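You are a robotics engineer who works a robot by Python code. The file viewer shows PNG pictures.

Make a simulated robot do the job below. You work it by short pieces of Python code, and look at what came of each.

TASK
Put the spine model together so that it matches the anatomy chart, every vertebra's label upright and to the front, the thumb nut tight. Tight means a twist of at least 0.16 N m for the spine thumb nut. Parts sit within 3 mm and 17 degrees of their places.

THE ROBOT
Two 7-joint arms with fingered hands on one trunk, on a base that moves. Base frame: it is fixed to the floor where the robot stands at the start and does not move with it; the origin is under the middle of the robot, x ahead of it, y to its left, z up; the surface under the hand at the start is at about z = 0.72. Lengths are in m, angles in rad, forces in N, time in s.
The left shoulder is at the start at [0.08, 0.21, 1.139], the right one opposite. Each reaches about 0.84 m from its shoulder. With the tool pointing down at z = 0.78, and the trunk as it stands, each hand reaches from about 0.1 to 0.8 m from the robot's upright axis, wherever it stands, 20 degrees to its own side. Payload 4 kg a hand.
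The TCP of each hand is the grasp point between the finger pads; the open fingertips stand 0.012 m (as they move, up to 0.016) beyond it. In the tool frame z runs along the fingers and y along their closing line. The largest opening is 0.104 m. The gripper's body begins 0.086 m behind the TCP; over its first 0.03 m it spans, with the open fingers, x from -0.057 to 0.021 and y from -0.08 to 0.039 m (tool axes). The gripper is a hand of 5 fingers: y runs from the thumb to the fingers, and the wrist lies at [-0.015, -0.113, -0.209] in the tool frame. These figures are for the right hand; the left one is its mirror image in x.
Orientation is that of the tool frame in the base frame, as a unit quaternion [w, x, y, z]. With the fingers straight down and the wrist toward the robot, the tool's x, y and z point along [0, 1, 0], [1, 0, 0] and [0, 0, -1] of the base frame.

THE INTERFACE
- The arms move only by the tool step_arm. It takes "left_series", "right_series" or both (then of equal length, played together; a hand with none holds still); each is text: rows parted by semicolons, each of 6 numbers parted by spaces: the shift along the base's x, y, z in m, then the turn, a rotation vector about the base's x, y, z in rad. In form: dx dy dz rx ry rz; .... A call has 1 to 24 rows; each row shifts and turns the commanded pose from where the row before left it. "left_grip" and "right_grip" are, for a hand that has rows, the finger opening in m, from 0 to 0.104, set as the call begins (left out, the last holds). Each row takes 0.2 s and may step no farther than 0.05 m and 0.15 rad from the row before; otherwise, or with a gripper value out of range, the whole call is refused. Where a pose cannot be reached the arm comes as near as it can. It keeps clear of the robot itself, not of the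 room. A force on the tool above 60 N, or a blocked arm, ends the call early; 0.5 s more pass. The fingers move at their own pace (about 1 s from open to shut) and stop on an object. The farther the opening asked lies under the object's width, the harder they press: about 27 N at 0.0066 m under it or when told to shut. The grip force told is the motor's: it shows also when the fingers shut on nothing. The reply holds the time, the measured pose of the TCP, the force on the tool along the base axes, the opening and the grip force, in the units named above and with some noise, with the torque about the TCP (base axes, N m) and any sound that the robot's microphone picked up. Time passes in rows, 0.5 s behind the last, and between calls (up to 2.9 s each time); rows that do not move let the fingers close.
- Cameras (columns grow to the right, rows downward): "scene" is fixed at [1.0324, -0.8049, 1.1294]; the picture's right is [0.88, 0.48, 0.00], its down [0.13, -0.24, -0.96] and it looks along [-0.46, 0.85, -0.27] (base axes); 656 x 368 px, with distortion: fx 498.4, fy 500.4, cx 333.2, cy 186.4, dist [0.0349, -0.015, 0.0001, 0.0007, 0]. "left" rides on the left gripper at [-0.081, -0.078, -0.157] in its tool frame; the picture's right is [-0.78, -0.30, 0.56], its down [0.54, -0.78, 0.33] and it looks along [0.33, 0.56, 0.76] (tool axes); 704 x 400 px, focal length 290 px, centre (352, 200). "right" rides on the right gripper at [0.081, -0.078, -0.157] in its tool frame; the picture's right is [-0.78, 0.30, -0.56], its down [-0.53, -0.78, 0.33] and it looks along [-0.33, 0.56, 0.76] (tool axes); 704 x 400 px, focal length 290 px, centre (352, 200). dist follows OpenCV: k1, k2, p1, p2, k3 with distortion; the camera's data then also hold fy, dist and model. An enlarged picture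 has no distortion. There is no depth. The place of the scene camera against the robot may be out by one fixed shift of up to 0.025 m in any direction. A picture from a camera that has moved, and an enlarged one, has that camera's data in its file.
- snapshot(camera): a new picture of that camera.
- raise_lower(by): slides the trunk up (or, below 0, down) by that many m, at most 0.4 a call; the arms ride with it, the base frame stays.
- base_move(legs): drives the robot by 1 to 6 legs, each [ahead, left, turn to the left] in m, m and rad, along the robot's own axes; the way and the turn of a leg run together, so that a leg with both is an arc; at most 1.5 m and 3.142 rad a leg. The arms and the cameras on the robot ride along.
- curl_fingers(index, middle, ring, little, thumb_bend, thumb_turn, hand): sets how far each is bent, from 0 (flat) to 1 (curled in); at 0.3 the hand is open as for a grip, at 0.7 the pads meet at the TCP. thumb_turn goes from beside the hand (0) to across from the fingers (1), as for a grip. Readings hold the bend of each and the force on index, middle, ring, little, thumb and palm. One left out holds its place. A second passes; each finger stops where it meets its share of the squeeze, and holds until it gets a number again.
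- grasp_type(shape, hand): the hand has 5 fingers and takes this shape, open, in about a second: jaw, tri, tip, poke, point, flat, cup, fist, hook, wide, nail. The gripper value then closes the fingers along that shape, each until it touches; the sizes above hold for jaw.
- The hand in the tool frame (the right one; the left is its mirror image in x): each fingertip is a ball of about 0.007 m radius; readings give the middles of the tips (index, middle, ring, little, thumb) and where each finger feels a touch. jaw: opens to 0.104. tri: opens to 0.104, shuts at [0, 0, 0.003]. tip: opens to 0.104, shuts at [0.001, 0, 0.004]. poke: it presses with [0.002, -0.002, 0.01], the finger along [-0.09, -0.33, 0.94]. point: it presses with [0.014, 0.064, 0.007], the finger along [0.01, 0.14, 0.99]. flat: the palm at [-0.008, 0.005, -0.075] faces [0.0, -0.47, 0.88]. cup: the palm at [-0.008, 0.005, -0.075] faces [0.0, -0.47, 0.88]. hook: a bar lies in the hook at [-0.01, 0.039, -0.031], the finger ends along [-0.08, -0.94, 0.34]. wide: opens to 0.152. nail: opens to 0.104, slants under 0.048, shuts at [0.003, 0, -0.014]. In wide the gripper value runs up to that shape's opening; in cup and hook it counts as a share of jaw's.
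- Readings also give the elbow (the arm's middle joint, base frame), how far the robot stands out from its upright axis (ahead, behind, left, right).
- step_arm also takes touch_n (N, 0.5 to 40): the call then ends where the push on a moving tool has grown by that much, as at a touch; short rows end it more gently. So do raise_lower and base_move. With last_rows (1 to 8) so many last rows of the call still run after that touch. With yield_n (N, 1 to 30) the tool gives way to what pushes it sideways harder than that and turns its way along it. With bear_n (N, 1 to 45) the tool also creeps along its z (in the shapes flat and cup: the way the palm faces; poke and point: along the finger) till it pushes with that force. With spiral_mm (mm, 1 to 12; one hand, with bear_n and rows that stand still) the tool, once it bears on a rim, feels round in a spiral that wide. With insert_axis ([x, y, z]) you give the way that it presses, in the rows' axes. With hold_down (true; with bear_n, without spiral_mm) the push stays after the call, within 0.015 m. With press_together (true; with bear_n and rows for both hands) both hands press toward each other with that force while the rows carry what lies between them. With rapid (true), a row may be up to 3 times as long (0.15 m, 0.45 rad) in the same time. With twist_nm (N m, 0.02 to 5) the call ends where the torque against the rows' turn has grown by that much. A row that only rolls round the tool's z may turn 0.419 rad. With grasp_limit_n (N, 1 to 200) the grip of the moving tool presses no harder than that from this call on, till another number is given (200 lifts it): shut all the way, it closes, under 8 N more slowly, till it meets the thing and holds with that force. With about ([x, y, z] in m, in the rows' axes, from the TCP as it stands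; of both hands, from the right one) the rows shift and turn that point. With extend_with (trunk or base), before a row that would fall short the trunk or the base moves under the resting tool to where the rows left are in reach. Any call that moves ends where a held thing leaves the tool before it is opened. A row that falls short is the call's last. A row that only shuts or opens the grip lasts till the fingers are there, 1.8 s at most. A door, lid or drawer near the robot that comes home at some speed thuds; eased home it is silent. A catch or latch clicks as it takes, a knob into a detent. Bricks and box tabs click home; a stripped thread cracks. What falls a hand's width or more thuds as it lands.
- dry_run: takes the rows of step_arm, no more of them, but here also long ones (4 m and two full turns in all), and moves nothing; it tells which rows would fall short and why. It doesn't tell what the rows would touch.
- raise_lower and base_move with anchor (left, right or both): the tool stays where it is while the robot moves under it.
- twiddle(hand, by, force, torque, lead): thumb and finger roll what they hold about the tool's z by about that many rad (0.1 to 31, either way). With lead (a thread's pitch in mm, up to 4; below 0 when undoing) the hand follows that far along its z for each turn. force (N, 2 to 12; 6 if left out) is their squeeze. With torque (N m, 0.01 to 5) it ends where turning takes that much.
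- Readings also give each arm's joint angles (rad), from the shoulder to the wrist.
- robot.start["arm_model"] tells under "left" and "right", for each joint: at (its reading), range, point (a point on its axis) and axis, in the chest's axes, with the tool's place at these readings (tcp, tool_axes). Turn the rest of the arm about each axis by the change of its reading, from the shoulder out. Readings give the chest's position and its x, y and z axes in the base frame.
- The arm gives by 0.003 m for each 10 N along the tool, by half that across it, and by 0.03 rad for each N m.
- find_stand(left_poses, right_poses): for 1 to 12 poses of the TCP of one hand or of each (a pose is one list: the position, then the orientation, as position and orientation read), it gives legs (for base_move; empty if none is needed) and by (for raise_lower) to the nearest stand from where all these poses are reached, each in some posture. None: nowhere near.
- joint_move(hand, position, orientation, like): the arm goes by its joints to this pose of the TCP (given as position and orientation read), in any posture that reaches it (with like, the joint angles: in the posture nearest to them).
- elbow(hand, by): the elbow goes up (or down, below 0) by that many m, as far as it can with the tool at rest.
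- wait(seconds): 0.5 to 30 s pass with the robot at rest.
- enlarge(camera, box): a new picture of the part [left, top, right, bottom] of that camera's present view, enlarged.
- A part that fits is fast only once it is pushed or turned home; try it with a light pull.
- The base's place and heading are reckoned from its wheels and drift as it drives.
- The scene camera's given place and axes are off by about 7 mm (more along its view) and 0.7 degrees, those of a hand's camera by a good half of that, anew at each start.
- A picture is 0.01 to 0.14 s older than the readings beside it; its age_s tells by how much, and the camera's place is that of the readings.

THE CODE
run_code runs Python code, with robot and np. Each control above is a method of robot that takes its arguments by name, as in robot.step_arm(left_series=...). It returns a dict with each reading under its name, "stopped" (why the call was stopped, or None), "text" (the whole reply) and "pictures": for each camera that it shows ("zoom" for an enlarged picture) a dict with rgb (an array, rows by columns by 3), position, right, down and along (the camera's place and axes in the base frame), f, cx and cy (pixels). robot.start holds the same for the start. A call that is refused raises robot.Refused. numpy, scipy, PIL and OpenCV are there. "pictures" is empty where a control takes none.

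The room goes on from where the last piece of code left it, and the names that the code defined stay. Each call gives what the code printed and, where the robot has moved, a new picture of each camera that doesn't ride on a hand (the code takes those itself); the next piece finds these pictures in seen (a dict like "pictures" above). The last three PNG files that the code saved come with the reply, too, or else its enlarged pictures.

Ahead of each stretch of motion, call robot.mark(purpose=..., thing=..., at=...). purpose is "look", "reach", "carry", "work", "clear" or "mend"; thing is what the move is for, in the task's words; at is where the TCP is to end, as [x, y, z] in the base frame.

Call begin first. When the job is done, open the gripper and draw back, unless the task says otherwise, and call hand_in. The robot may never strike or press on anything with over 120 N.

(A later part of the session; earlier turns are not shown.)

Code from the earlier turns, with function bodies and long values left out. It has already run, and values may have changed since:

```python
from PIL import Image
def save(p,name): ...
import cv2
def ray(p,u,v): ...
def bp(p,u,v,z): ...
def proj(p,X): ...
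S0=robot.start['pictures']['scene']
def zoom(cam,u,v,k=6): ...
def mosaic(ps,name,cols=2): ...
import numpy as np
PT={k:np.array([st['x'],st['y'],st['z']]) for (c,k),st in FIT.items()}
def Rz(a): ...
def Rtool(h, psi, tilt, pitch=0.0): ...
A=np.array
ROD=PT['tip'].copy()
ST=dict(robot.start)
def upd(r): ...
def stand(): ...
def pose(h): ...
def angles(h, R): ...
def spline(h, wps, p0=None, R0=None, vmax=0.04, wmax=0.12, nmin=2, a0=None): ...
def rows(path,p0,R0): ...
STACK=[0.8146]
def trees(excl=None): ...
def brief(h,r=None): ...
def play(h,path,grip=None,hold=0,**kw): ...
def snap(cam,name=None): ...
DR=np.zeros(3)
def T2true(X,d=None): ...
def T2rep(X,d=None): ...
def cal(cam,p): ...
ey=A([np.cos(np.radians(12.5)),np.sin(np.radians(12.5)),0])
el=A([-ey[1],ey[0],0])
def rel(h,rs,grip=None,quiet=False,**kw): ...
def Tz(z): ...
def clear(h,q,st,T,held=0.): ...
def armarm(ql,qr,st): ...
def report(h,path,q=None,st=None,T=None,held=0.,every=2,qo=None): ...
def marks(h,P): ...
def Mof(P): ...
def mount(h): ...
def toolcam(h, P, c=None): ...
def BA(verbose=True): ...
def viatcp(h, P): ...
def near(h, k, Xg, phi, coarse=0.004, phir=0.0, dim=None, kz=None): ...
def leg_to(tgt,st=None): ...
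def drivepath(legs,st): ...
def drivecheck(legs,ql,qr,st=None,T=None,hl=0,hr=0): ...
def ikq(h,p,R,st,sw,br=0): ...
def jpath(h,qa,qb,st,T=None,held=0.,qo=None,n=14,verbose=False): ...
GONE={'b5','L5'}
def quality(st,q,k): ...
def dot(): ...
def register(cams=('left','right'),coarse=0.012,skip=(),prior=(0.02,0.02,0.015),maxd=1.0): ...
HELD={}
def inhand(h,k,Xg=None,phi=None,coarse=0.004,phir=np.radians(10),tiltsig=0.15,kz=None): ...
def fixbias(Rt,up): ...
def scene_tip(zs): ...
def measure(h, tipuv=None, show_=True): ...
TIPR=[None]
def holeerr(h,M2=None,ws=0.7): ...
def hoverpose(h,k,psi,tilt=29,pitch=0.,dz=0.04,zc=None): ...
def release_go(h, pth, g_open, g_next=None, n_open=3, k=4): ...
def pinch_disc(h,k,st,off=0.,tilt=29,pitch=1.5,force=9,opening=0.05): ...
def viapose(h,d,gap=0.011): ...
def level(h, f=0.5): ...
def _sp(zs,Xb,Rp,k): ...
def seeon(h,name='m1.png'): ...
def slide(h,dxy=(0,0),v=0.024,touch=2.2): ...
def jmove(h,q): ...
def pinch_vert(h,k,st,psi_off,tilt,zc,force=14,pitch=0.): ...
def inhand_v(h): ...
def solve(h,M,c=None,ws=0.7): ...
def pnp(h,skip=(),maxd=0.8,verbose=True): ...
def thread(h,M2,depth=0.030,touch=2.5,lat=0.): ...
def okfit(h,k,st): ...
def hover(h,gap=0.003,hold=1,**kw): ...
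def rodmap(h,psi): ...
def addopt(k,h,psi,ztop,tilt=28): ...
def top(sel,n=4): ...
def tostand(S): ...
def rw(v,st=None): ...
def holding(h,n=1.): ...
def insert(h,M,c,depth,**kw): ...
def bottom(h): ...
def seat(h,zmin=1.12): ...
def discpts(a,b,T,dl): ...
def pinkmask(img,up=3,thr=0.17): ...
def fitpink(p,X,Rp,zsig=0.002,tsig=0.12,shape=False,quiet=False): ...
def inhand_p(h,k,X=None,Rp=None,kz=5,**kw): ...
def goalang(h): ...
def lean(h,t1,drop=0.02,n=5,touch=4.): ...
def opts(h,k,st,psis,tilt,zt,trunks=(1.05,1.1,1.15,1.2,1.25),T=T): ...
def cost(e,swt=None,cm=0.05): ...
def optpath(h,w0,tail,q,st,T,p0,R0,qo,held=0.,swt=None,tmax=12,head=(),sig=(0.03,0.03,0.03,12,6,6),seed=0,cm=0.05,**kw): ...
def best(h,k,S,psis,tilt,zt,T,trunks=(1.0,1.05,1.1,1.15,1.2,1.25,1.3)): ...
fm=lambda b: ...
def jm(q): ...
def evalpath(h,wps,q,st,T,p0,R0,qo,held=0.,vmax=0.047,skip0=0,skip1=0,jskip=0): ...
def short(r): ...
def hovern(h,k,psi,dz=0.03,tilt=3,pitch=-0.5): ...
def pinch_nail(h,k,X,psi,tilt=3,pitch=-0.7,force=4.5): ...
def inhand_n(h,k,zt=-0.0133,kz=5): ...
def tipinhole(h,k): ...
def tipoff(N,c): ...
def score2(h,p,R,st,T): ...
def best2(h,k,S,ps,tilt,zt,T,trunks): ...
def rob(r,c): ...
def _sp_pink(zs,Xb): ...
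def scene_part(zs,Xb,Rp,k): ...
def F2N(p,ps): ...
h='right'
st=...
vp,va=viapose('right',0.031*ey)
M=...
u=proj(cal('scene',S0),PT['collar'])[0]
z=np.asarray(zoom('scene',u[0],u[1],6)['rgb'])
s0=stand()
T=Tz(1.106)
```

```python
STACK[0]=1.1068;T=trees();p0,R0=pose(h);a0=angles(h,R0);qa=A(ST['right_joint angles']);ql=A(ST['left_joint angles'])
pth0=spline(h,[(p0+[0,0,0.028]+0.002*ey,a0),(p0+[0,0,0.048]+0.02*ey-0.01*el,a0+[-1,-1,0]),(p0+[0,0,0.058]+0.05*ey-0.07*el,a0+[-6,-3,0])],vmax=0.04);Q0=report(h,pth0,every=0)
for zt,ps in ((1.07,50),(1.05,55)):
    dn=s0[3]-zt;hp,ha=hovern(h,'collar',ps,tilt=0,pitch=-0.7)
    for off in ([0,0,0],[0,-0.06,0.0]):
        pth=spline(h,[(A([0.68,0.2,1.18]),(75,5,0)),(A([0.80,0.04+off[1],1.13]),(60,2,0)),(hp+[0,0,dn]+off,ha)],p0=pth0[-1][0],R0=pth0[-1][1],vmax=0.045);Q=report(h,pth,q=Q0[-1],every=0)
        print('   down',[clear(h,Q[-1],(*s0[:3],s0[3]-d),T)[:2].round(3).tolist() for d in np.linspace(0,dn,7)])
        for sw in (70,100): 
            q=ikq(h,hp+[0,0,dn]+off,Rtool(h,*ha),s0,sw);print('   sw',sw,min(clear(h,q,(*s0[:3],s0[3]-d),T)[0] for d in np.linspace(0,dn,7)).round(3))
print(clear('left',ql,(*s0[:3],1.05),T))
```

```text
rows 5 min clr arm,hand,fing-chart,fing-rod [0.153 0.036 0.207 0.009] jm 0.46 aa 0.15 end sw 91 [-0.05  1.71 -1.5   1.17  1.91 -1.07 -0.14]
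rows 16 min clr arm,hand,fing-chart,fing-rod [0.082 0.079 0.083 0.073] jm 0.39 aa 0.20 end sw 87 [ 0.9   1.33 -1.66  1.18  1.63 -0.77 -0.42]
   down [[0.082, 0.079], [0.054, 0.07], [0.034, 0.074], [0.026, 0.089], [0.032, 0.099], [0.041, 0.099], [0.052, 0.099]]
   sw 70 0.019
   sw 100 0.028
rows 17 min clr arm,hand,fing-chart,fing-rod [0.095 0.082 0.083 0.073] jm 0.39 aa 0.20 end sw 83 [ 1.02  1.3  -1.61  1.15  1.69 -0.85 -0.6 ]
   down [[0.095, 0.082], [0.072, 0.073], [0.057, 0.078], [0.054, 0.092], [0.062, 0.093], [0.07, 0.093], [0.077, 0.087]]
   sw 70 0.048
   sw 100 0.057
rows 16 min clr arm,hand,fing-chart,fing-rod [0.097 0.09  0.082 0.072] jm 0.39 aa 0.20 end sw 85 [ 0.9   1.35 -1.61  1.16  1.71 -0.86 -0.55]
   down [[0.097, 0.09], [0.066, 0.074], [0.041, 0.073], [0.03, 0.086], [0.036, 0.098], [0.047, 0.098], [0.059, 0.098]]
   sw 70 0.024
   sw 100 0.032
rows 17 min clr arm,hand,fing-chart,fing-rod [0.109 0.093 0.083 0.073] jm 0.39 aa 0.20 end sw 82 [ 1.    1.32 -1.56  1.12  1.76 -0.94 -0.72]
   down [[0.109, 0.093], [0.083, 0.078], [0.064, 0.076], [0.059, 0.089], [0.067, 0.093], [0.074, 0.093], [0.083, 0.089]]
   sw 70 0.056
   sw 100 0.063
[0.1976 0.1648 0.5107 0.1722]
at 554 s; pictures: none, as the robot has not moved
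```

```python
zt=1.06;hp,ha=hovern(h,'collar',55,tilt=0,pitch=-0.5);off=A([-0.005,-0.06,0.03]);dn=s0[3]-zt
pth=spline(h,[(p0+[0,0,0.028]+0.002*ey,a0),(p0+[0,0,0.048]+0.02*ey-0.01*el,a0+[-1,-1,0]),(p0+[0,0,0.062]+0.06*ey-0.08*el,a0+[-6,-3,0]),(A([0.68,0.2,1.185]),(75,5,0)),(A([0.80,-0.0,1.14]),(60,2,0)),(hp+[0,0,dn]+off,ha)],vmax=0.046);Q=report(h,pth,every=0)
rs=[np.zeros(6)]*3+rows(pth,*pose(h))
robot.mark(purpose='clear',thing='T9 vertebra',at=[float(x) for x in pth[3][0]])
r=rel(h,rs[:7],grip=0.05)
a=snap(h);v=proj(viatcp(h,a),T2rep(A([ROD[0],ROD[1],1.107])))[0];print(v);im1=np.asarray(zoom(h,v[0],v[1],4)['rgb']);u=proj(cal('scene',S0),[ROD[0],ROD[1],1.107])[0];zs=zoom('scene',u[0],u[1],6)
im2=cv2.resize(np.asarray(zs['rgb'])[126:246,238:448],None,fx=3.3,fy=3.3,interpolation=cv2.INTER_CUBIC)
if not short(r):
    robot.mark(purpose='reach',thing='collar',at=[float(x) for x in hp-[0,0,0.03]])
    r=rel(h,rs[7:])
    if not short(r):
        r=upd(robot.grasp_type(shape='nail',hand='right'))
        s0=stand();dn=s0[3]-zt;q=A(ST['right_joint angles']);c=A([clear(h,q,(*s0[:3],s0[3]-d),T) for d in np.linspace(0,dn,8)]).min(0);print('down',c)
        if c.min()>0.035:
            r=upd(robot.raise_lower(by=-float(dn)));brief(h)
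            pth=spline(h,[(hp+[0,-0.008,0.008],ha),(hp,ha)],vmax=0.025);Q=report(h,pth+[(hp-[0,0,0.03],Rtool(h,*ha))],every=0)
            r=play(h,pth,grip=0.035)
            a=snap(h);v=proj(viatcp(h,a),T2rep(PT['collar']))[0];zc_=zoom(h,v[0],v[1],6);qc=viatcp(h,zc_);save(zc_,'m2.png')
mosaic([im1,im2],'m1.png')
```

```text
rows 19 min clr arm,hand,fing-chart,fing-rod [0.122 0.039 0.088 0.009] jm 0.39 aa 0.15 end sw 82 [ 1.02  1.36 -1.55  1.17  1.76 -0.96 -0.67]
right t 557.4 p [0.595  0.396  1.1634] ang [93.2  8.9  0.1] F [-0.9, 0.7, 0.2] w 0.0495 gf 0.0 sw 90 q [-0.016, 1.703, -1.482, 1.187, 1.913, -1.084, -0.155] zc 1.2924 stop None
[273.8155 163.9563]
right t 561.4 p [ 0.8584 -0.0542  1.0023] ang [54.1  0.  -0.5] F [0.2, -0.7, -0.3] w 0.0495 gf 0.1 sw 83 q [1.037, 1.367, -1.566, 1.203, 1.761, -0.949, -0.66] zc 1.2895 stop None
down [0.0564 0.0648 0.1147 0.5518]
right t 565.6 p [ 0.8576 -0.0558  0.7734] ang [54.   0.  -0.5] F [-0.7, 0.1, 0.3] w 0.1042 gf 0.1 sw 83 q [1.035, 1.36, -1.559, 1.197, 1.754, -0.953, -0.663] zc 1.062 stop None
rows 6 min clr arm,hand,fing-chart,fing-rod [0.057 0.091 0.107 0.517] jm 0.81 aa 0.27 end sw 83 [ 0.88  1.26 -1.62  1.1   1.68 -0.81 -0.61]
right t 567.2 p [0.8625 0.0088 0.7431] ang [53.6  0.  -0.5] F [0.5, -0.3, -0.8] w 0.0365 gf 3.7 sw 84 q [0.899, 1.328, -1.621, 1.182, 1.676, -0.838, -0.522] zc 1.0597 stop None
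at 567 s; pictures: scene, m2.png, m1.png
```

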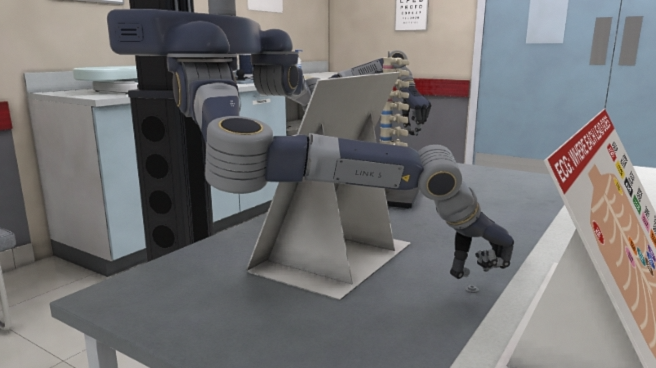

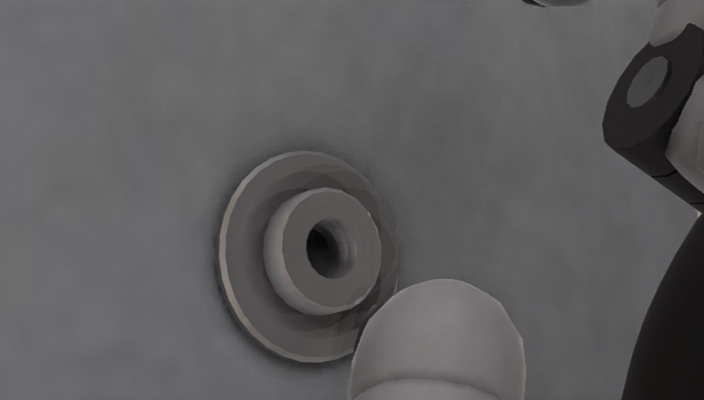

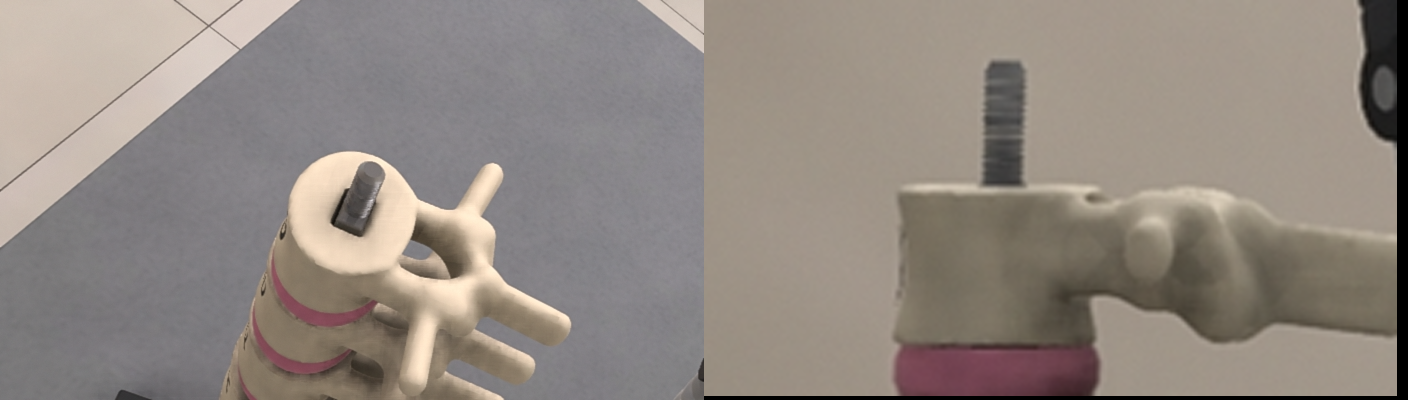

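```python
c1=bp(qc,332,248.5,0.7256);c2=bp(qc,309,257,0.7212);print(c1,c2,np.linalg.norm(bp(qc,301,151,0.7212)-bp(qc,318,363,0.7212)),np.linalg.norm(bp(qc,328,219,0.7256)-bp(qc,334,278,0.7256)))
cc=(c1+c2)/2;p0,R0=pose(h);a0=angles(h,R0);an=A([a0[0],1.5,-0.4]);R=Rtool(h,*an);mid=A([0.0018,-0.0007,-0.0142]);tg=A([cc[0],cc[1],0.7196+0.0077])-R@mid;hi=tg+[0,0,0.010]
r=rel(h,rows([(p0+(hi-p0)*[a,a,b],Rtool(h,*(a0+(an-a0)*a))) for a,b in ((.6,.25),(1,.7),(1,1))],p0,R0)+[[0,0,-.003]]*2+[[0,0,-.002]]*4,touch_n=2.5)
r=rel(h,[[0,0,0]]*2,bear_n=3);print(ST[h+'_finger forces'],ST.get(h+'_touch'),ST[h+'_fingertips'][::4])
p,R=pose(h);a=snap(h);v=proj(viatcp(h,a),cc)[0];zc_=zoom(h,v[0],v[1],5);qc=viatcp(h,zc_);u=proj(cal('scene',S0),PT['collar'])[0]
mosaic([np.asarray(zc_['rgb']),cv2.resize(np.asarray(zoom('scene',u[0],u[1],6)['rgb'])[86:266,168:488],None,fx=2.2,fy=2.2,interpolation=cv2.INTER_CUBIC)],'m1.png');print(proj(qc,p+R@mid+[0,0,-0.002]))
```

```text
[0.8578 0.0017 0.7256] [0.8573 0.0015 0.7212] 0.024048680512669205 0.006606152291310659
right t 569.9 p [ 0.8594 -0.      0.712 ] ang [53.5  1.6 -0.5] F [-0.8, 0.9, 1.9] w 0.0361 gf 0.2 sw 82 q [0.904, 1.253, -1.611, 1.126, 1.682, -0.834, -0.602] zc 1.0597 stop stopped in row 9 (right hand): the force on the tool changed by as much as was asked; the commanded pose now lies on the row's line, as far along as the tool got
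right t 570.5 p [0.8595 0.0001 0.7117] ang [53.5  1.6 -0.5] F [-0.3, 0.0, 2.6] w 0.0361 gf 0.0 sw 82 q [0.904, 1.251, -1.611, 1.126, 1.681, -0.834, -0.602] zc 1.0597 stop None
[2.5, 0.1, 0.0, 0.0, 0.1, 0.0] [[0.0059, 0.0208, -0.0073], None, None, None, None] [[0.0018, 0.025, -0.0142], [0.0009, -0.0262, -0.015]]
[[359.1611 209.1065]]
at 570 s; pictures: scene, m1.png
```

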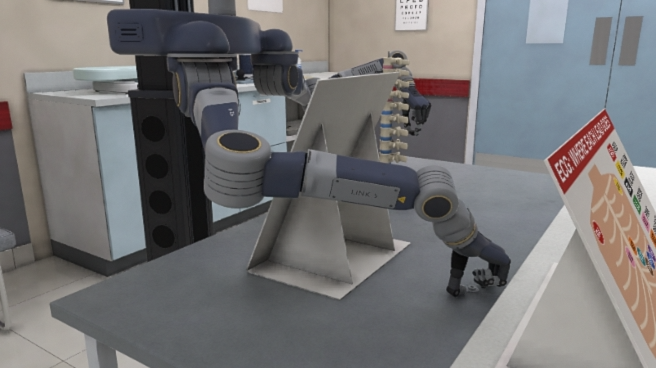

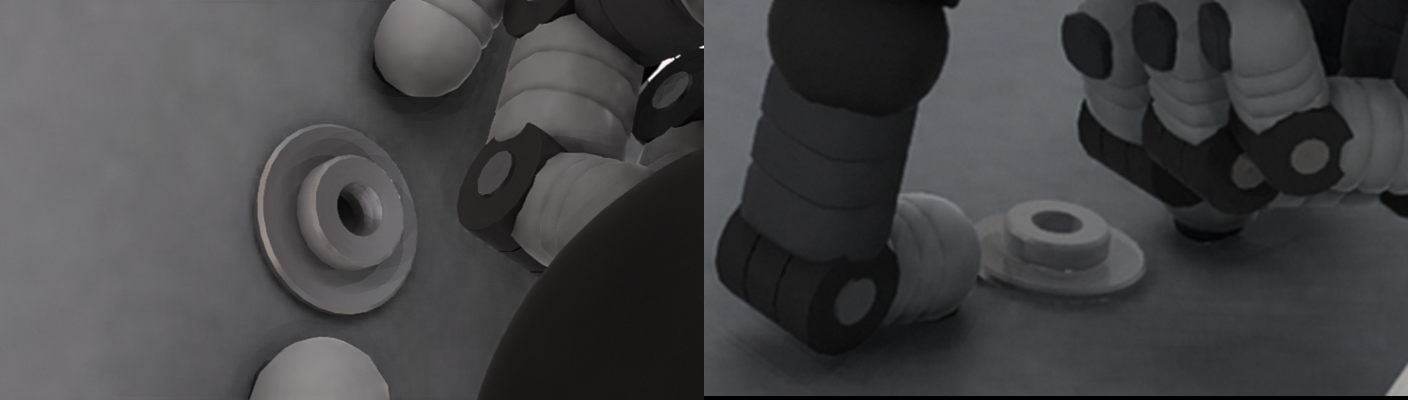

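```python
r=rel(h,[[0,0,0]]*5,grip=0.0,grasp_limit_n=5,bear_n=3);print(ST[h+'_finger forces'],ST.get(h+'_touch'),ST[h+'_fingertips'][::4])
def seecol(X):
    a=snap(h);v=proj(viatcp(h,a),X)[0];z=zoom(h,v[0],v[1],6);u=proj(cal('scene',S0),T2true(X))[0]
    mosaic([np.asarray(z['rgb']),cv2.resize(np.asarray(zoom('scene',u[0],u[1],6)['rgb'])[96:276,168:488],None,fx=2.2,fy=2.2,interpolation=cv2.INTER_CUBIC)],'m1.png');return z,viatcp(h,z)
zc_,qc=seecol(cc)
```

```text
right t 572.0 p [ 0.8593 -0.0003  0.7118] ang [53.5  1.6 -0.5] F [1.2, 0.7, 2.7] w 0.0182 gf 4.5 sw 82 q [0.904, 1.253, -1.613, 1.126, 1.681, -0.836, -0.602] zc 1.0597 stop None
[7.2, 0.0, 0.0, 0.1, 6.9, 0.0] [[0.0023, 0.0106, -0.0083], None, None, None, [0.0042, -0.0132, -0.0077]] [[0.0034, 0.0158, -0.0145], [0.0031, -0.0178, -0.0153]]
at 572 s; pictures: scene, m1.png
```

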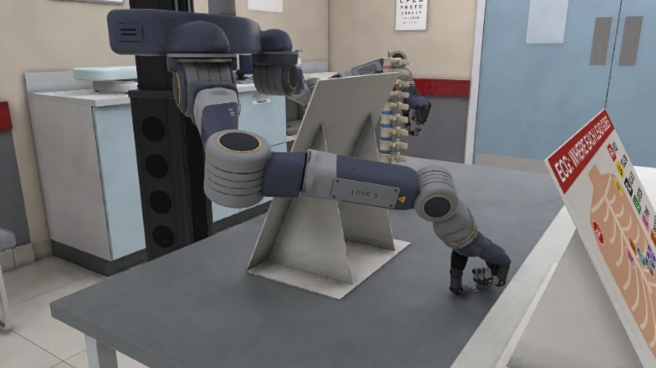

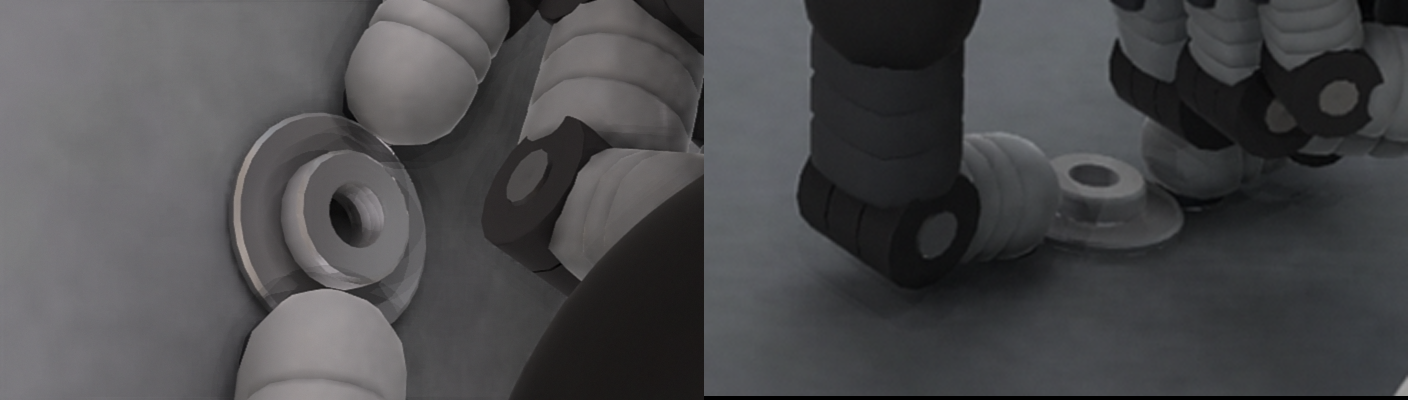

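```python
p,R=pose(h);c=bp(qc,357,214,0.7256);HELD[h]=dict(k='collar',t=R.T@(c-p),R=R.T@Rz(0));print(HELD[h]['t'])
robot.mark(purpose='carry',thing='collar',at=[float(x) for x in T2rep(A([ROD[0],ROD[1],1.10]))])
r=rel(h,[[0,0,0.004],[0,0,0.008],[0,0,0.008],[0,0,0.008]]);print(ST[h+'_finger forces'],ST.get(h+'_touch'))
p,R=pose(h);zc2,qc2=seecol(p+R@HELD[h]['t'])
```

```text
[ 0.003  -0.0016 -0.0137]
right t 573.1 p [0.86   0.0004 0.7396] ang [53.5  1.5 -0.5] F [0.3, 0.5, 0.1] w 0.0176 gf 4.5 sw 82 q [0.916, 1.295, -1.585, 1.164, 1.679, -0.876, -0.56] zc 1.0597 stop None
[5.0, 0.1, 0.0, 0.1, 4.8, 0.0] [[0.0027, 0.0114, -0.009], None, None, None, [0.0032, -0.0135, -0.0071]]
at 573 s; pictures: scene, m1.png
```

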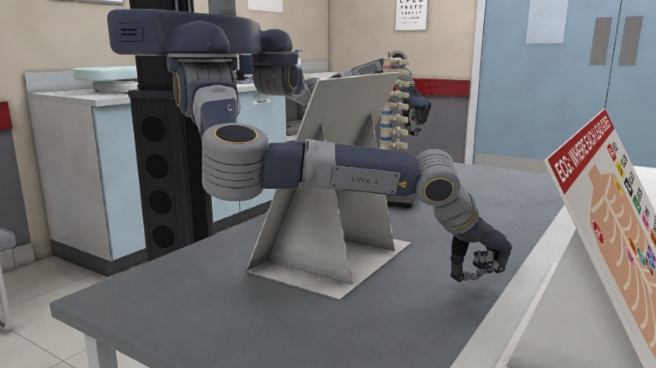

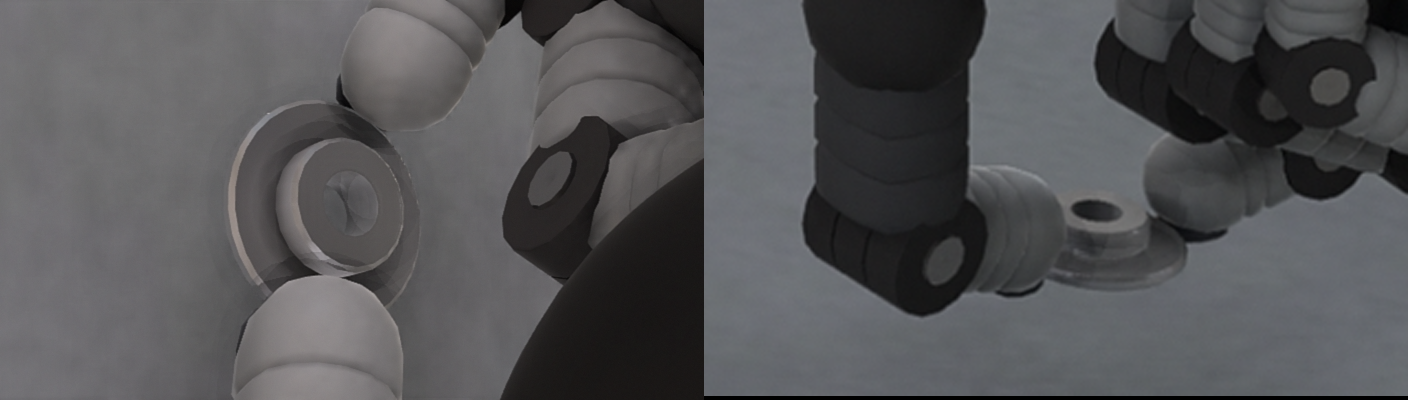

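```python
c=bp(qc2,351,203,(p+R@HELD[h]['t'])[2]);HELD[h]['t']=R.T@(c-p);print(HELD[h]['t']);GONE.add('collar')
s0=stand();p0,R0=pose(h);a0=angles(h,R0);T=trees()
pth1=spline(h,[(p0+[-0.005,-0.058,0.025],a0)],vmax=0.03);Q1=report(h,pth1,every=0)
for up in (0.23,):
    st1=(*s0[:3],s0[3]+up);print('up',A([clear(h,Q1[-1],(*s0[:3],s0[3]+d),T) for d in np.linspace(0,up,8)]).min(0))
    for ps in (40,55):
        Rv=Rtool(h,ps,a0[1],a0[2]);vp=A([0.517,0.462,1.123])+[0,0,0.006+0.011]-0.025*Rv[:,0]*[1,1,0]-Rv@HELD[h]['t'];va=(ps,a0[1],a0[2])
        wps=[(A([0.80,-0.0,1.14]),a0),(A([0.67,0.21,1.175]),((ps+a0[0])/2,a0[1],a0[2])),(vp+[0.015,-0.04,0.008],va),(vp,va)]
        pth=spline(h,wps,p0=pth1[-1][0]+[0,0,up],R0=R0,vmax=0.045);Q=report(h,pth,q=Q1[-1],st=st1,every=3)
```

```text
[ 0.003  -0.002  -0.0137]
rows 4 min clr arm,hand,fing-chart,fing-rod [0.064 0.09  0.11  0.528] jm 0.84 aa 0.27 end sw 81 [ 1.03  1.33 -1.53  1.15  1.76 -0.98 -0.69]
up [0.0622 0.0718 0.1097 0.5608]
 0 [ 0.851 -0.055  1.013] [54.  1. -0.] sw   81 clr [0.127 0.106 0.114 0.556] jm 0.80 (2) err 0.000 aa 0.27
 3 [ 0.817 -0.02   1.119] [54.  1. -0.] sw   84 clr [0.192 0.164 0.15  0.51 ] jm 0.59 (2) err 0.000 aa 0.27
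 6 [0.75  0.075 1.162] [52.  1. -0.] sw   92 clr [0.223 0.141 0.102 0.401] jm 0.43 (2) err 0.000 aa 0.27
 9 [0.686 0.183 1.174] [48.  1. -0.] sw  100 clr [0.24  0.13  0.077 0.283] jm 0.29 (2) err 0.000 aa 0.27
12 [0.618 0.288 1.164] [43.  1. -0.] sw  100 clr [0.219 0.143 0.116 0.163] jm 0.31 (2) err 0.000 aa 0.17
15 [0.555 0.394 1.136] [40.  1. -0.] sw   99 clr [0.199 0.085 0.207 0.048] jm 0.39 (2) err 0.000 aa 0.11
17 [0.536 0.442 1.126] [40.  1. -0.] sw   99 clr [0.195 0.057 0.252 0.028] jm 0.42 (2) err 0.000 aa 0.11
rows 18 min clr arm,hand,fing-chart,fing-rod [0.127 0.057 0.077 0.028] jm 0.29 aa 0.11 end sw 99 [-0.36  1.74 -1.62  1.35  1.12 -1.35  1.34]
 0 [ 0.851 -0.055  1.013] [54.  1. -0.] sw   81 clr [0.127 0.106 0.114 0.556] jm 0.80 (2) err 0.000 aa 0.27
 3 [ 0.816 -0.02   1.12 ] [54.  1. -0.] sw   84 clr [0.192 0.164 0.15  0.51 ] jm 0.59 (2) err 0.000 aa 0.27
 6 [0.749 0.075 1.162] [54.  1. -0.] sw   91 clr [0.222 0.141 0.103 0.399] jm 0.44 (2) err 0.000 aa 0.27
 9 [0.685 0.184 1.174] [54.  1. -0.] sw   98 clr [0.235 0.13  0.077 0.278] jm 0.32 (2) err 0.000 aa 0.27
12 [0.619 0.291 1.164] [55.  1. -0.] sw   99 clr [0.214 0.145 0.113 0.156] jm 0.33 (2) err 0.000 aa 0.18
15 [0.56  0.399 1.136] [55.  1. -0.] sw   98 clr [0.196 0.083 0.216 0.044] jm 0.40 (2) err 0.000 aa 0.11
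17 [0.541 0.448 1.126] [55.  1. -0.] sw   98 clr [0.191 0.055 0.263 0.023] jm 0.43 (2) err 0.000 aa 0.11
rows 18 min clr arm,hand,fing-chart,fing-rod [0.127 0.055 0.077 0.023] jm 0.31 aa 0.10 end sw 98 [-0.29  1.74 -1.62  1.35  1.21 -1.17  1.05]
at 573 s; pictures: none, as the robot has not moved
```

```python
r=play(h,pth1)
if not short(r) and holding(h):
    r=upd(robot.raise_lower(by=0.23));print(r['stopped'],ST[h+'_finger forces'],ST.get(h+'_touch'))
    if not r['stopped'] and holding(h):
        ps=45;Rv=Rtool(h,ps,a0[1],a0[2]);vp=A([0.517,0.462,1.123])+[0,0,0.006+0.010]-0.024*Rv[:,0]*[1,1,0]-Rv@HELD[h]['t'];va=(ps,a0[1],a0[2])
        wps=[(A([0.80,-0.0,1.14]),a0),(A([0.67,0.21,1.175]),((ps+a0[0])/2,a0[1],a0[2])),(vp+[0.015,-0.04,0.008],va),(vp,va)]
        r=play(h,spline(h,wps,vmax=0.045),hold=1);print(ST[h+'_finger forces'],ST.get(h+'_touch'))
def look2(h,zmid=1.135,k=6,gam=1.):
    p,R=pose(h);X=p+R@HELD[h]['t'];m=(X+TIPR[0])/2
    a=snap(h);q0=viatcp(h,a);v=(proj(q0,X)[0]+proj(q0,TIPR[0])[0])/2;z=zoom(h,v[0],v[1],k);q=viatcp(h,z)
    u=proj(cal('scene',S0),A([*T2true(m)[:2],zmid]))[0];zs=zoom('scene',u[0],u[1],6);qs=cal('scene',zs);ut,dt=scene_tip(zs)
    G=lambda im:np.clip((np.asarray(im)/255.)**gam*255*(1.25 if gam<1 else 1),0,255).astype(np.uint8)
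    s=cv2.resize(G(zs['rgb'])[126:246,228:428],None,fx=6,fy=6,interpolation=cv2.INTER_CUBIC);c=(ut-[228,126])*6;cv2.drawMarker(s,(int(c[0]),int(c[1])),(0,255,0),cv2.MARKER_CROSS,9,1)
    Image.fromarray(s).save('m1.png');Image.fromarray(cv2.resize(G(z['rgb'])[:,102:602],None,fx=2,fy=2,interpolation=cv2.INTER_CUBIC)).save('m2.png')
    print('scene tip',c.round(0),'hand: part',((proj(q,X)[0]-[102,0])*2).round(0),'tip',((proj(q,TIPR[0])[0]-[102,0])*2).round(0))
    return dict(q=q,qs=qs,ut=ut,p=p,R=R,X=X)
L=look2(h)
```

```text
right t 574.9 p [ 0.8546 -0.0588  0.7647] ang [53.6  1.6 -0.4] F [0.2, 0.4, -0.7] w 0.0176 gf 4.2 sw 81 q [1.04, 1.328, -1.545, 1.178, 1.752, -0.97, -0.677] zc 1.0611 stop None
None [4.4, 0.1, 0.1, 0.0, 4.2, 0.0] [[0.0031, 0.0121, -0.0072], None, None, None, [0.0041, -0.0119, -0.0075]]
right t 582.5 p [0.537  0.4456 1.1263] ang [45.   1.2 -0.6] F [0.3, -0.3, 0.6] w 0.0171 gf 3.0 sw 103 q [-0.356, 1.798, -1.688, 1.356, 1.196, -1.253, 1.285] zc 1.2889 stop None
[3.5, 0.0, 0.0, 0.0, 3.5, 0.0] [[0.0037, 0.0114, -0.0077], None, None, None, [0.0034, -0.0127, -0.0083]]
scene tip [511. 500.] hand: part [779. 463.] tip [221. 336.]
at 583 s; pictures: scene, m1.png, m2.png
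```

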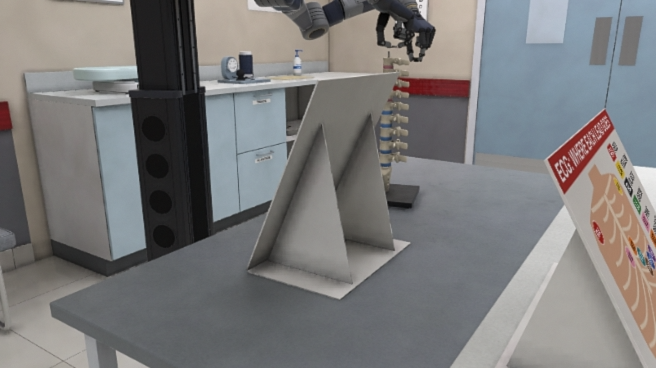

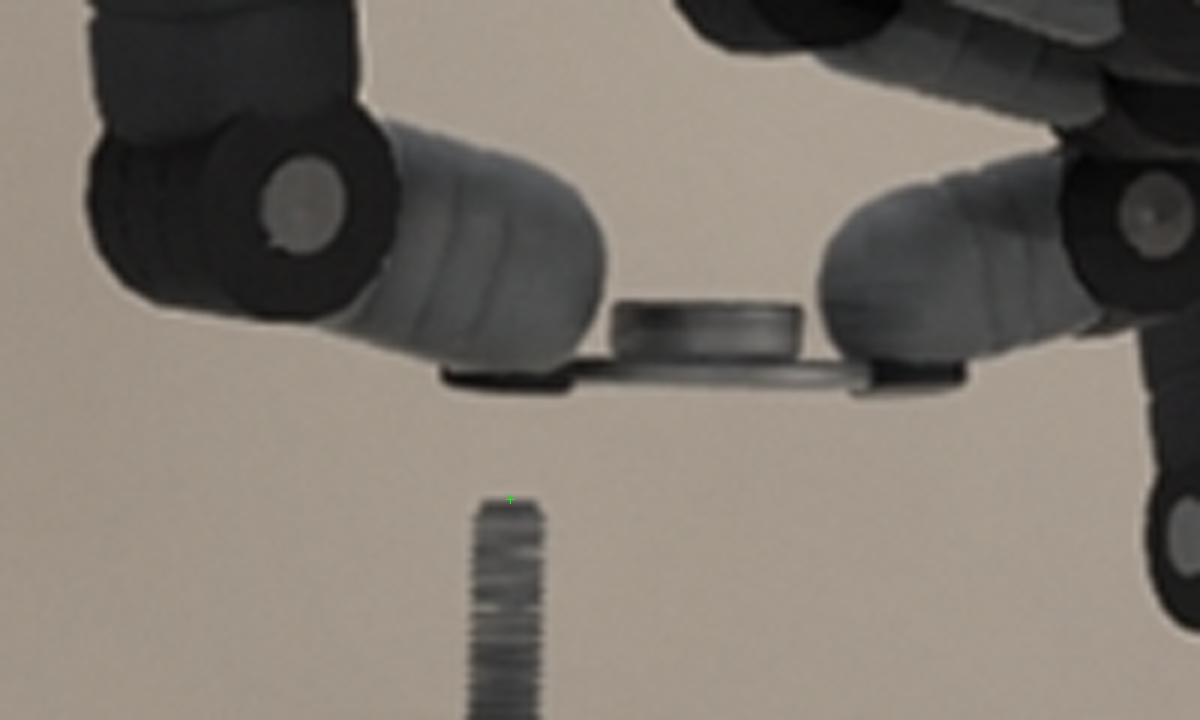

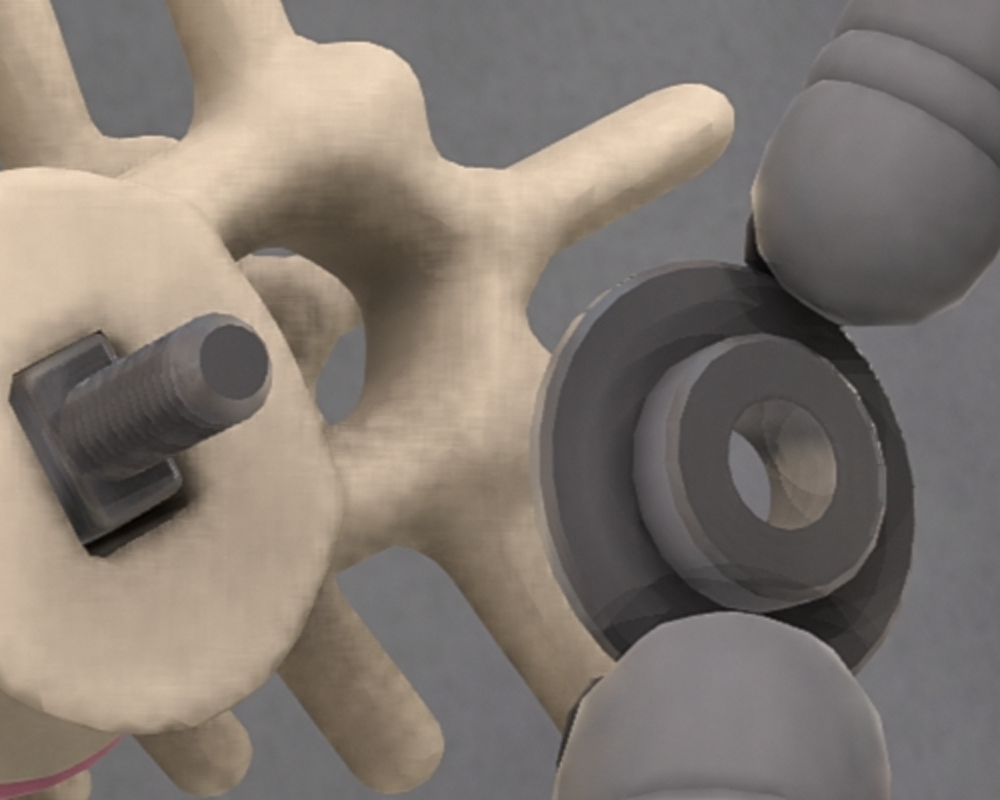

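```python
def solve2(L,s_part,s_tip,h_part,h_tip):
    qs=L['qs'];q=L['q']
    def onplane(uv_,X):
        o,d=ray(qs,*(A(uv_)/6.+[228,126]));n=qs['along']*[1,1,0];return o+d*((X-o)@n)/(d@n)
    Ts=onplane(s_tip,ROD);Bs=onplane(s_part,ROD+T2true(L['X'])-T2true(TIPR[0]));o,d=ray(qs,*(A(s_tip)/6.+[228,126]));rs_=np.cross(d,[0,0,1.]);rs_/=np.linalg.norm(rs_);ds=(Bs-Ts)@rs_;rs_=Rz(-DR[2])@rs_;dz=(Bs-Ts)[2]
    hp_=lambda uv:A(uv)/2.+[102,0]
    Xp=bp(q,*hp_(h_part),L['X'][2]);Xt=bp(q,*hp_(h_tip),L['X'][2]-dz);e=(Xp-Xt)@rs_-ds
    print('dz %.2f ds %.2f hand says %.2f'%(dz*1e3,ds*1e3,(Xp-Xt)@rs_*1e3),'tip',Xt,'part in tool',L['R'].T@(Xp-L['p']))
    Xt=Xt+0.7*e*rs_;TIPR[0]=Xt;return Xp,Xt,rs_
Xp,Xt,rs_=solve2(L,(707,302),(510,500),(782,464),(233,361));HELD[h]['t']=L['R'].T@(Xp-L['p'])
d=Xt+[0,0,0.006+0.003]-Xp;print(d)
r=rel(h,[d*[.3,.3,.1],d*[.45,.45,.3],d*[.25,.25,.45],d*[0,0,.15],[0,0,0]]);print(ST[h+'_finger forces']);L=look2(h,1.128)
```

```text
dz 14.11 ds 13.80 hand says 13.39 tip [0.5137 0.4607 1.126 ] part in tool [ 0.0028 -0.0019 -0.0137]
[-0.0203  0.0146 -0.0051]
right t 584.0 p [0.5161 0.4589 1.1196] ang [45.   1.2 -0.6] F [1.3, -0.6, -0.4] w 0.0171 gf 2.9 sw 103 q [-0.431, 1.78, -1.695, 1.316, 1.175, -1.272, 1.316] zc 1.2889 stop None
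[3.5, 0.1, 0.0, 0.1, 3.6, 0.0]
scene tip [629. 402.] hand: part [540. 399.] tip [461. 401.]
at 584 s; pictures: scene, m1.png, m2.png
```

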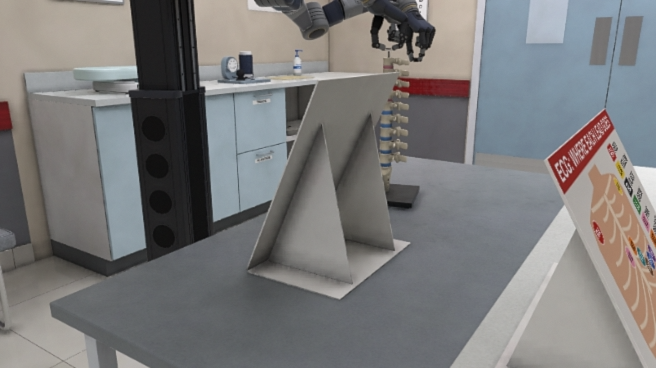

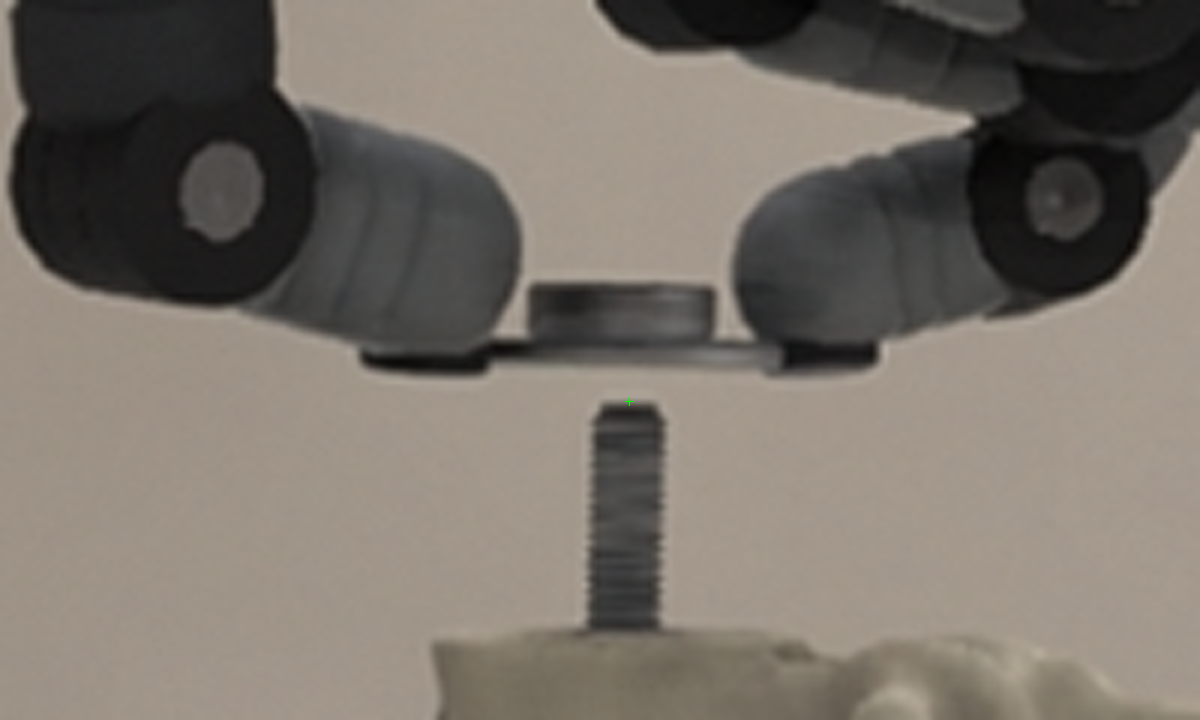

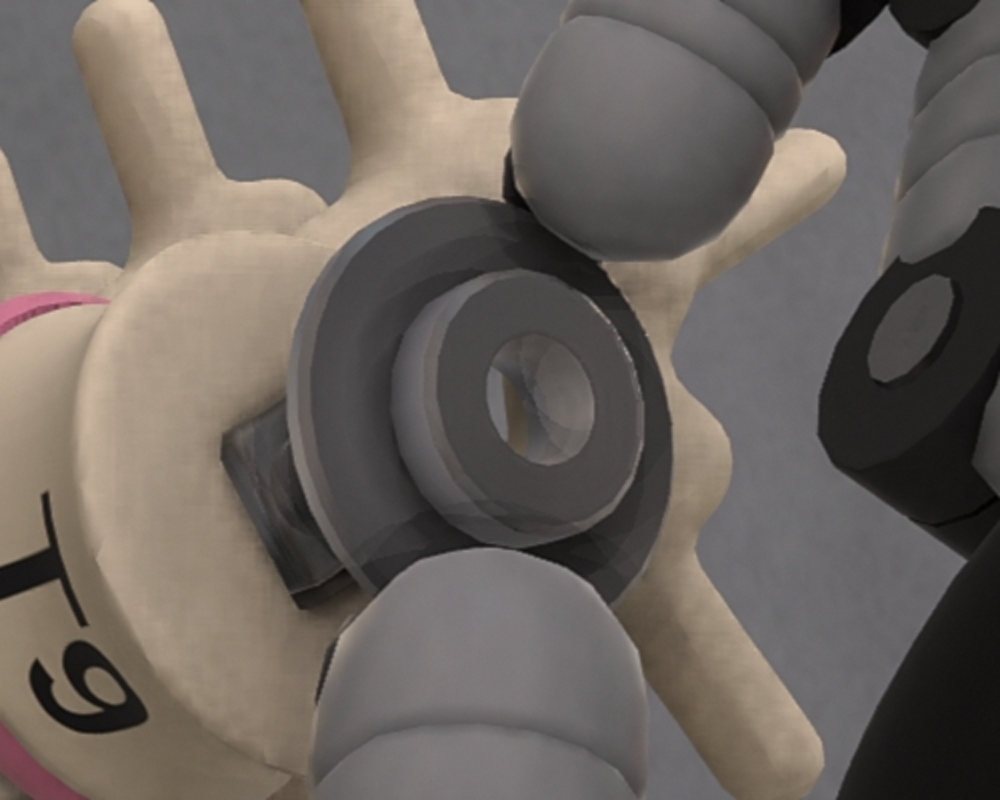

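```python
hp_=lambda uv:A(uv)/2.+[102,0]
# corners of T9's hole relative to the tip, from the earlier view (stored tip Xt, camera of that view is gone; use geometry)
zt_=L['X'][2]-(402-283)/14.0e3;q=L['q']
c1=bp(q,*hp_((222,437)),zt_-0.0170);c2=bp(q,*hp_((300,607)),zt_-0.0170);print(c1,c2,np.linalg.norm(c1-c2))
Xp=bp(q,*hp_((540,399)),L['X'][2]);m=(c1+c2)/2;u_=(c1-c2)/np.linalg.norm(c1-c2);n_=A([u_[1],-u_[0],0]);n_*=np.sign(n_@ey)
print('anterior edge of the hole from the collar axis: AP %.2f lat %.2f'%((m-Xp)@n_*1e3,(m-Xp)@u_*1e3),'edge dir',np.degrees(np.arctan2(u_[1],u_[0])))
print('by reading',(Xp-TIPR[0])*1e3,(Xp-TIPR[0])@rs_*1e3,rs_)
```

```text
[0.51   0.4635 1.1079] [0.5111 0.4532 1.1079] 0.01036855810934254
anterior edge of the hole from the collar axis: AP -2.41 lat -0.63 edge dir 95.96992956802745
by reading [-0.575  -1.3327  7.4075] -1.0159099328763415 [0.933  0.3598 0.    ]
at 584 s; pictures: none, as the robot has not moved
```

```python
e=0.00045*rs_+0.0003*el
r=rel(h,[[e[0],e[1],-0.0007]]+[[0,0,-0.0015]]*3+[[0,0,-0.003]]*4+[[0,0,-0.0015]]*4,touch_n=1.8);print(ST[h+'_finger forces'],ST.get(h+'_touch'));L=look2(h,1.118)
```

```text
right t 586.9 p [0.5173 0.4601 1.1021] ang [45.   1.2 -0.6] F [0.7, 0.7, -0.8] w 0.0174 gf 3.1 sw 103 q [-0.433, 1.742, -1.724, 1.321, 1.136, -1.241, 1.342] zc 1.29 stop stopped in row 12 (right hand): the force on the tool changed by as much as was asked; the commanded pose now lies on the row's line, as far along as the tool got
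[3.9, 0.0, 0.0, 0.0, 3.6, 0.1] [[0.0031, 0.0115, -0.0083], None, None, None, [0.0044, -0.0134, -0.0083]]
scene tip [622. 264.] hand: part [447. 422.] tip [553. 378.]
at 587 s; pictures: scene, m1.png, m2.png
```

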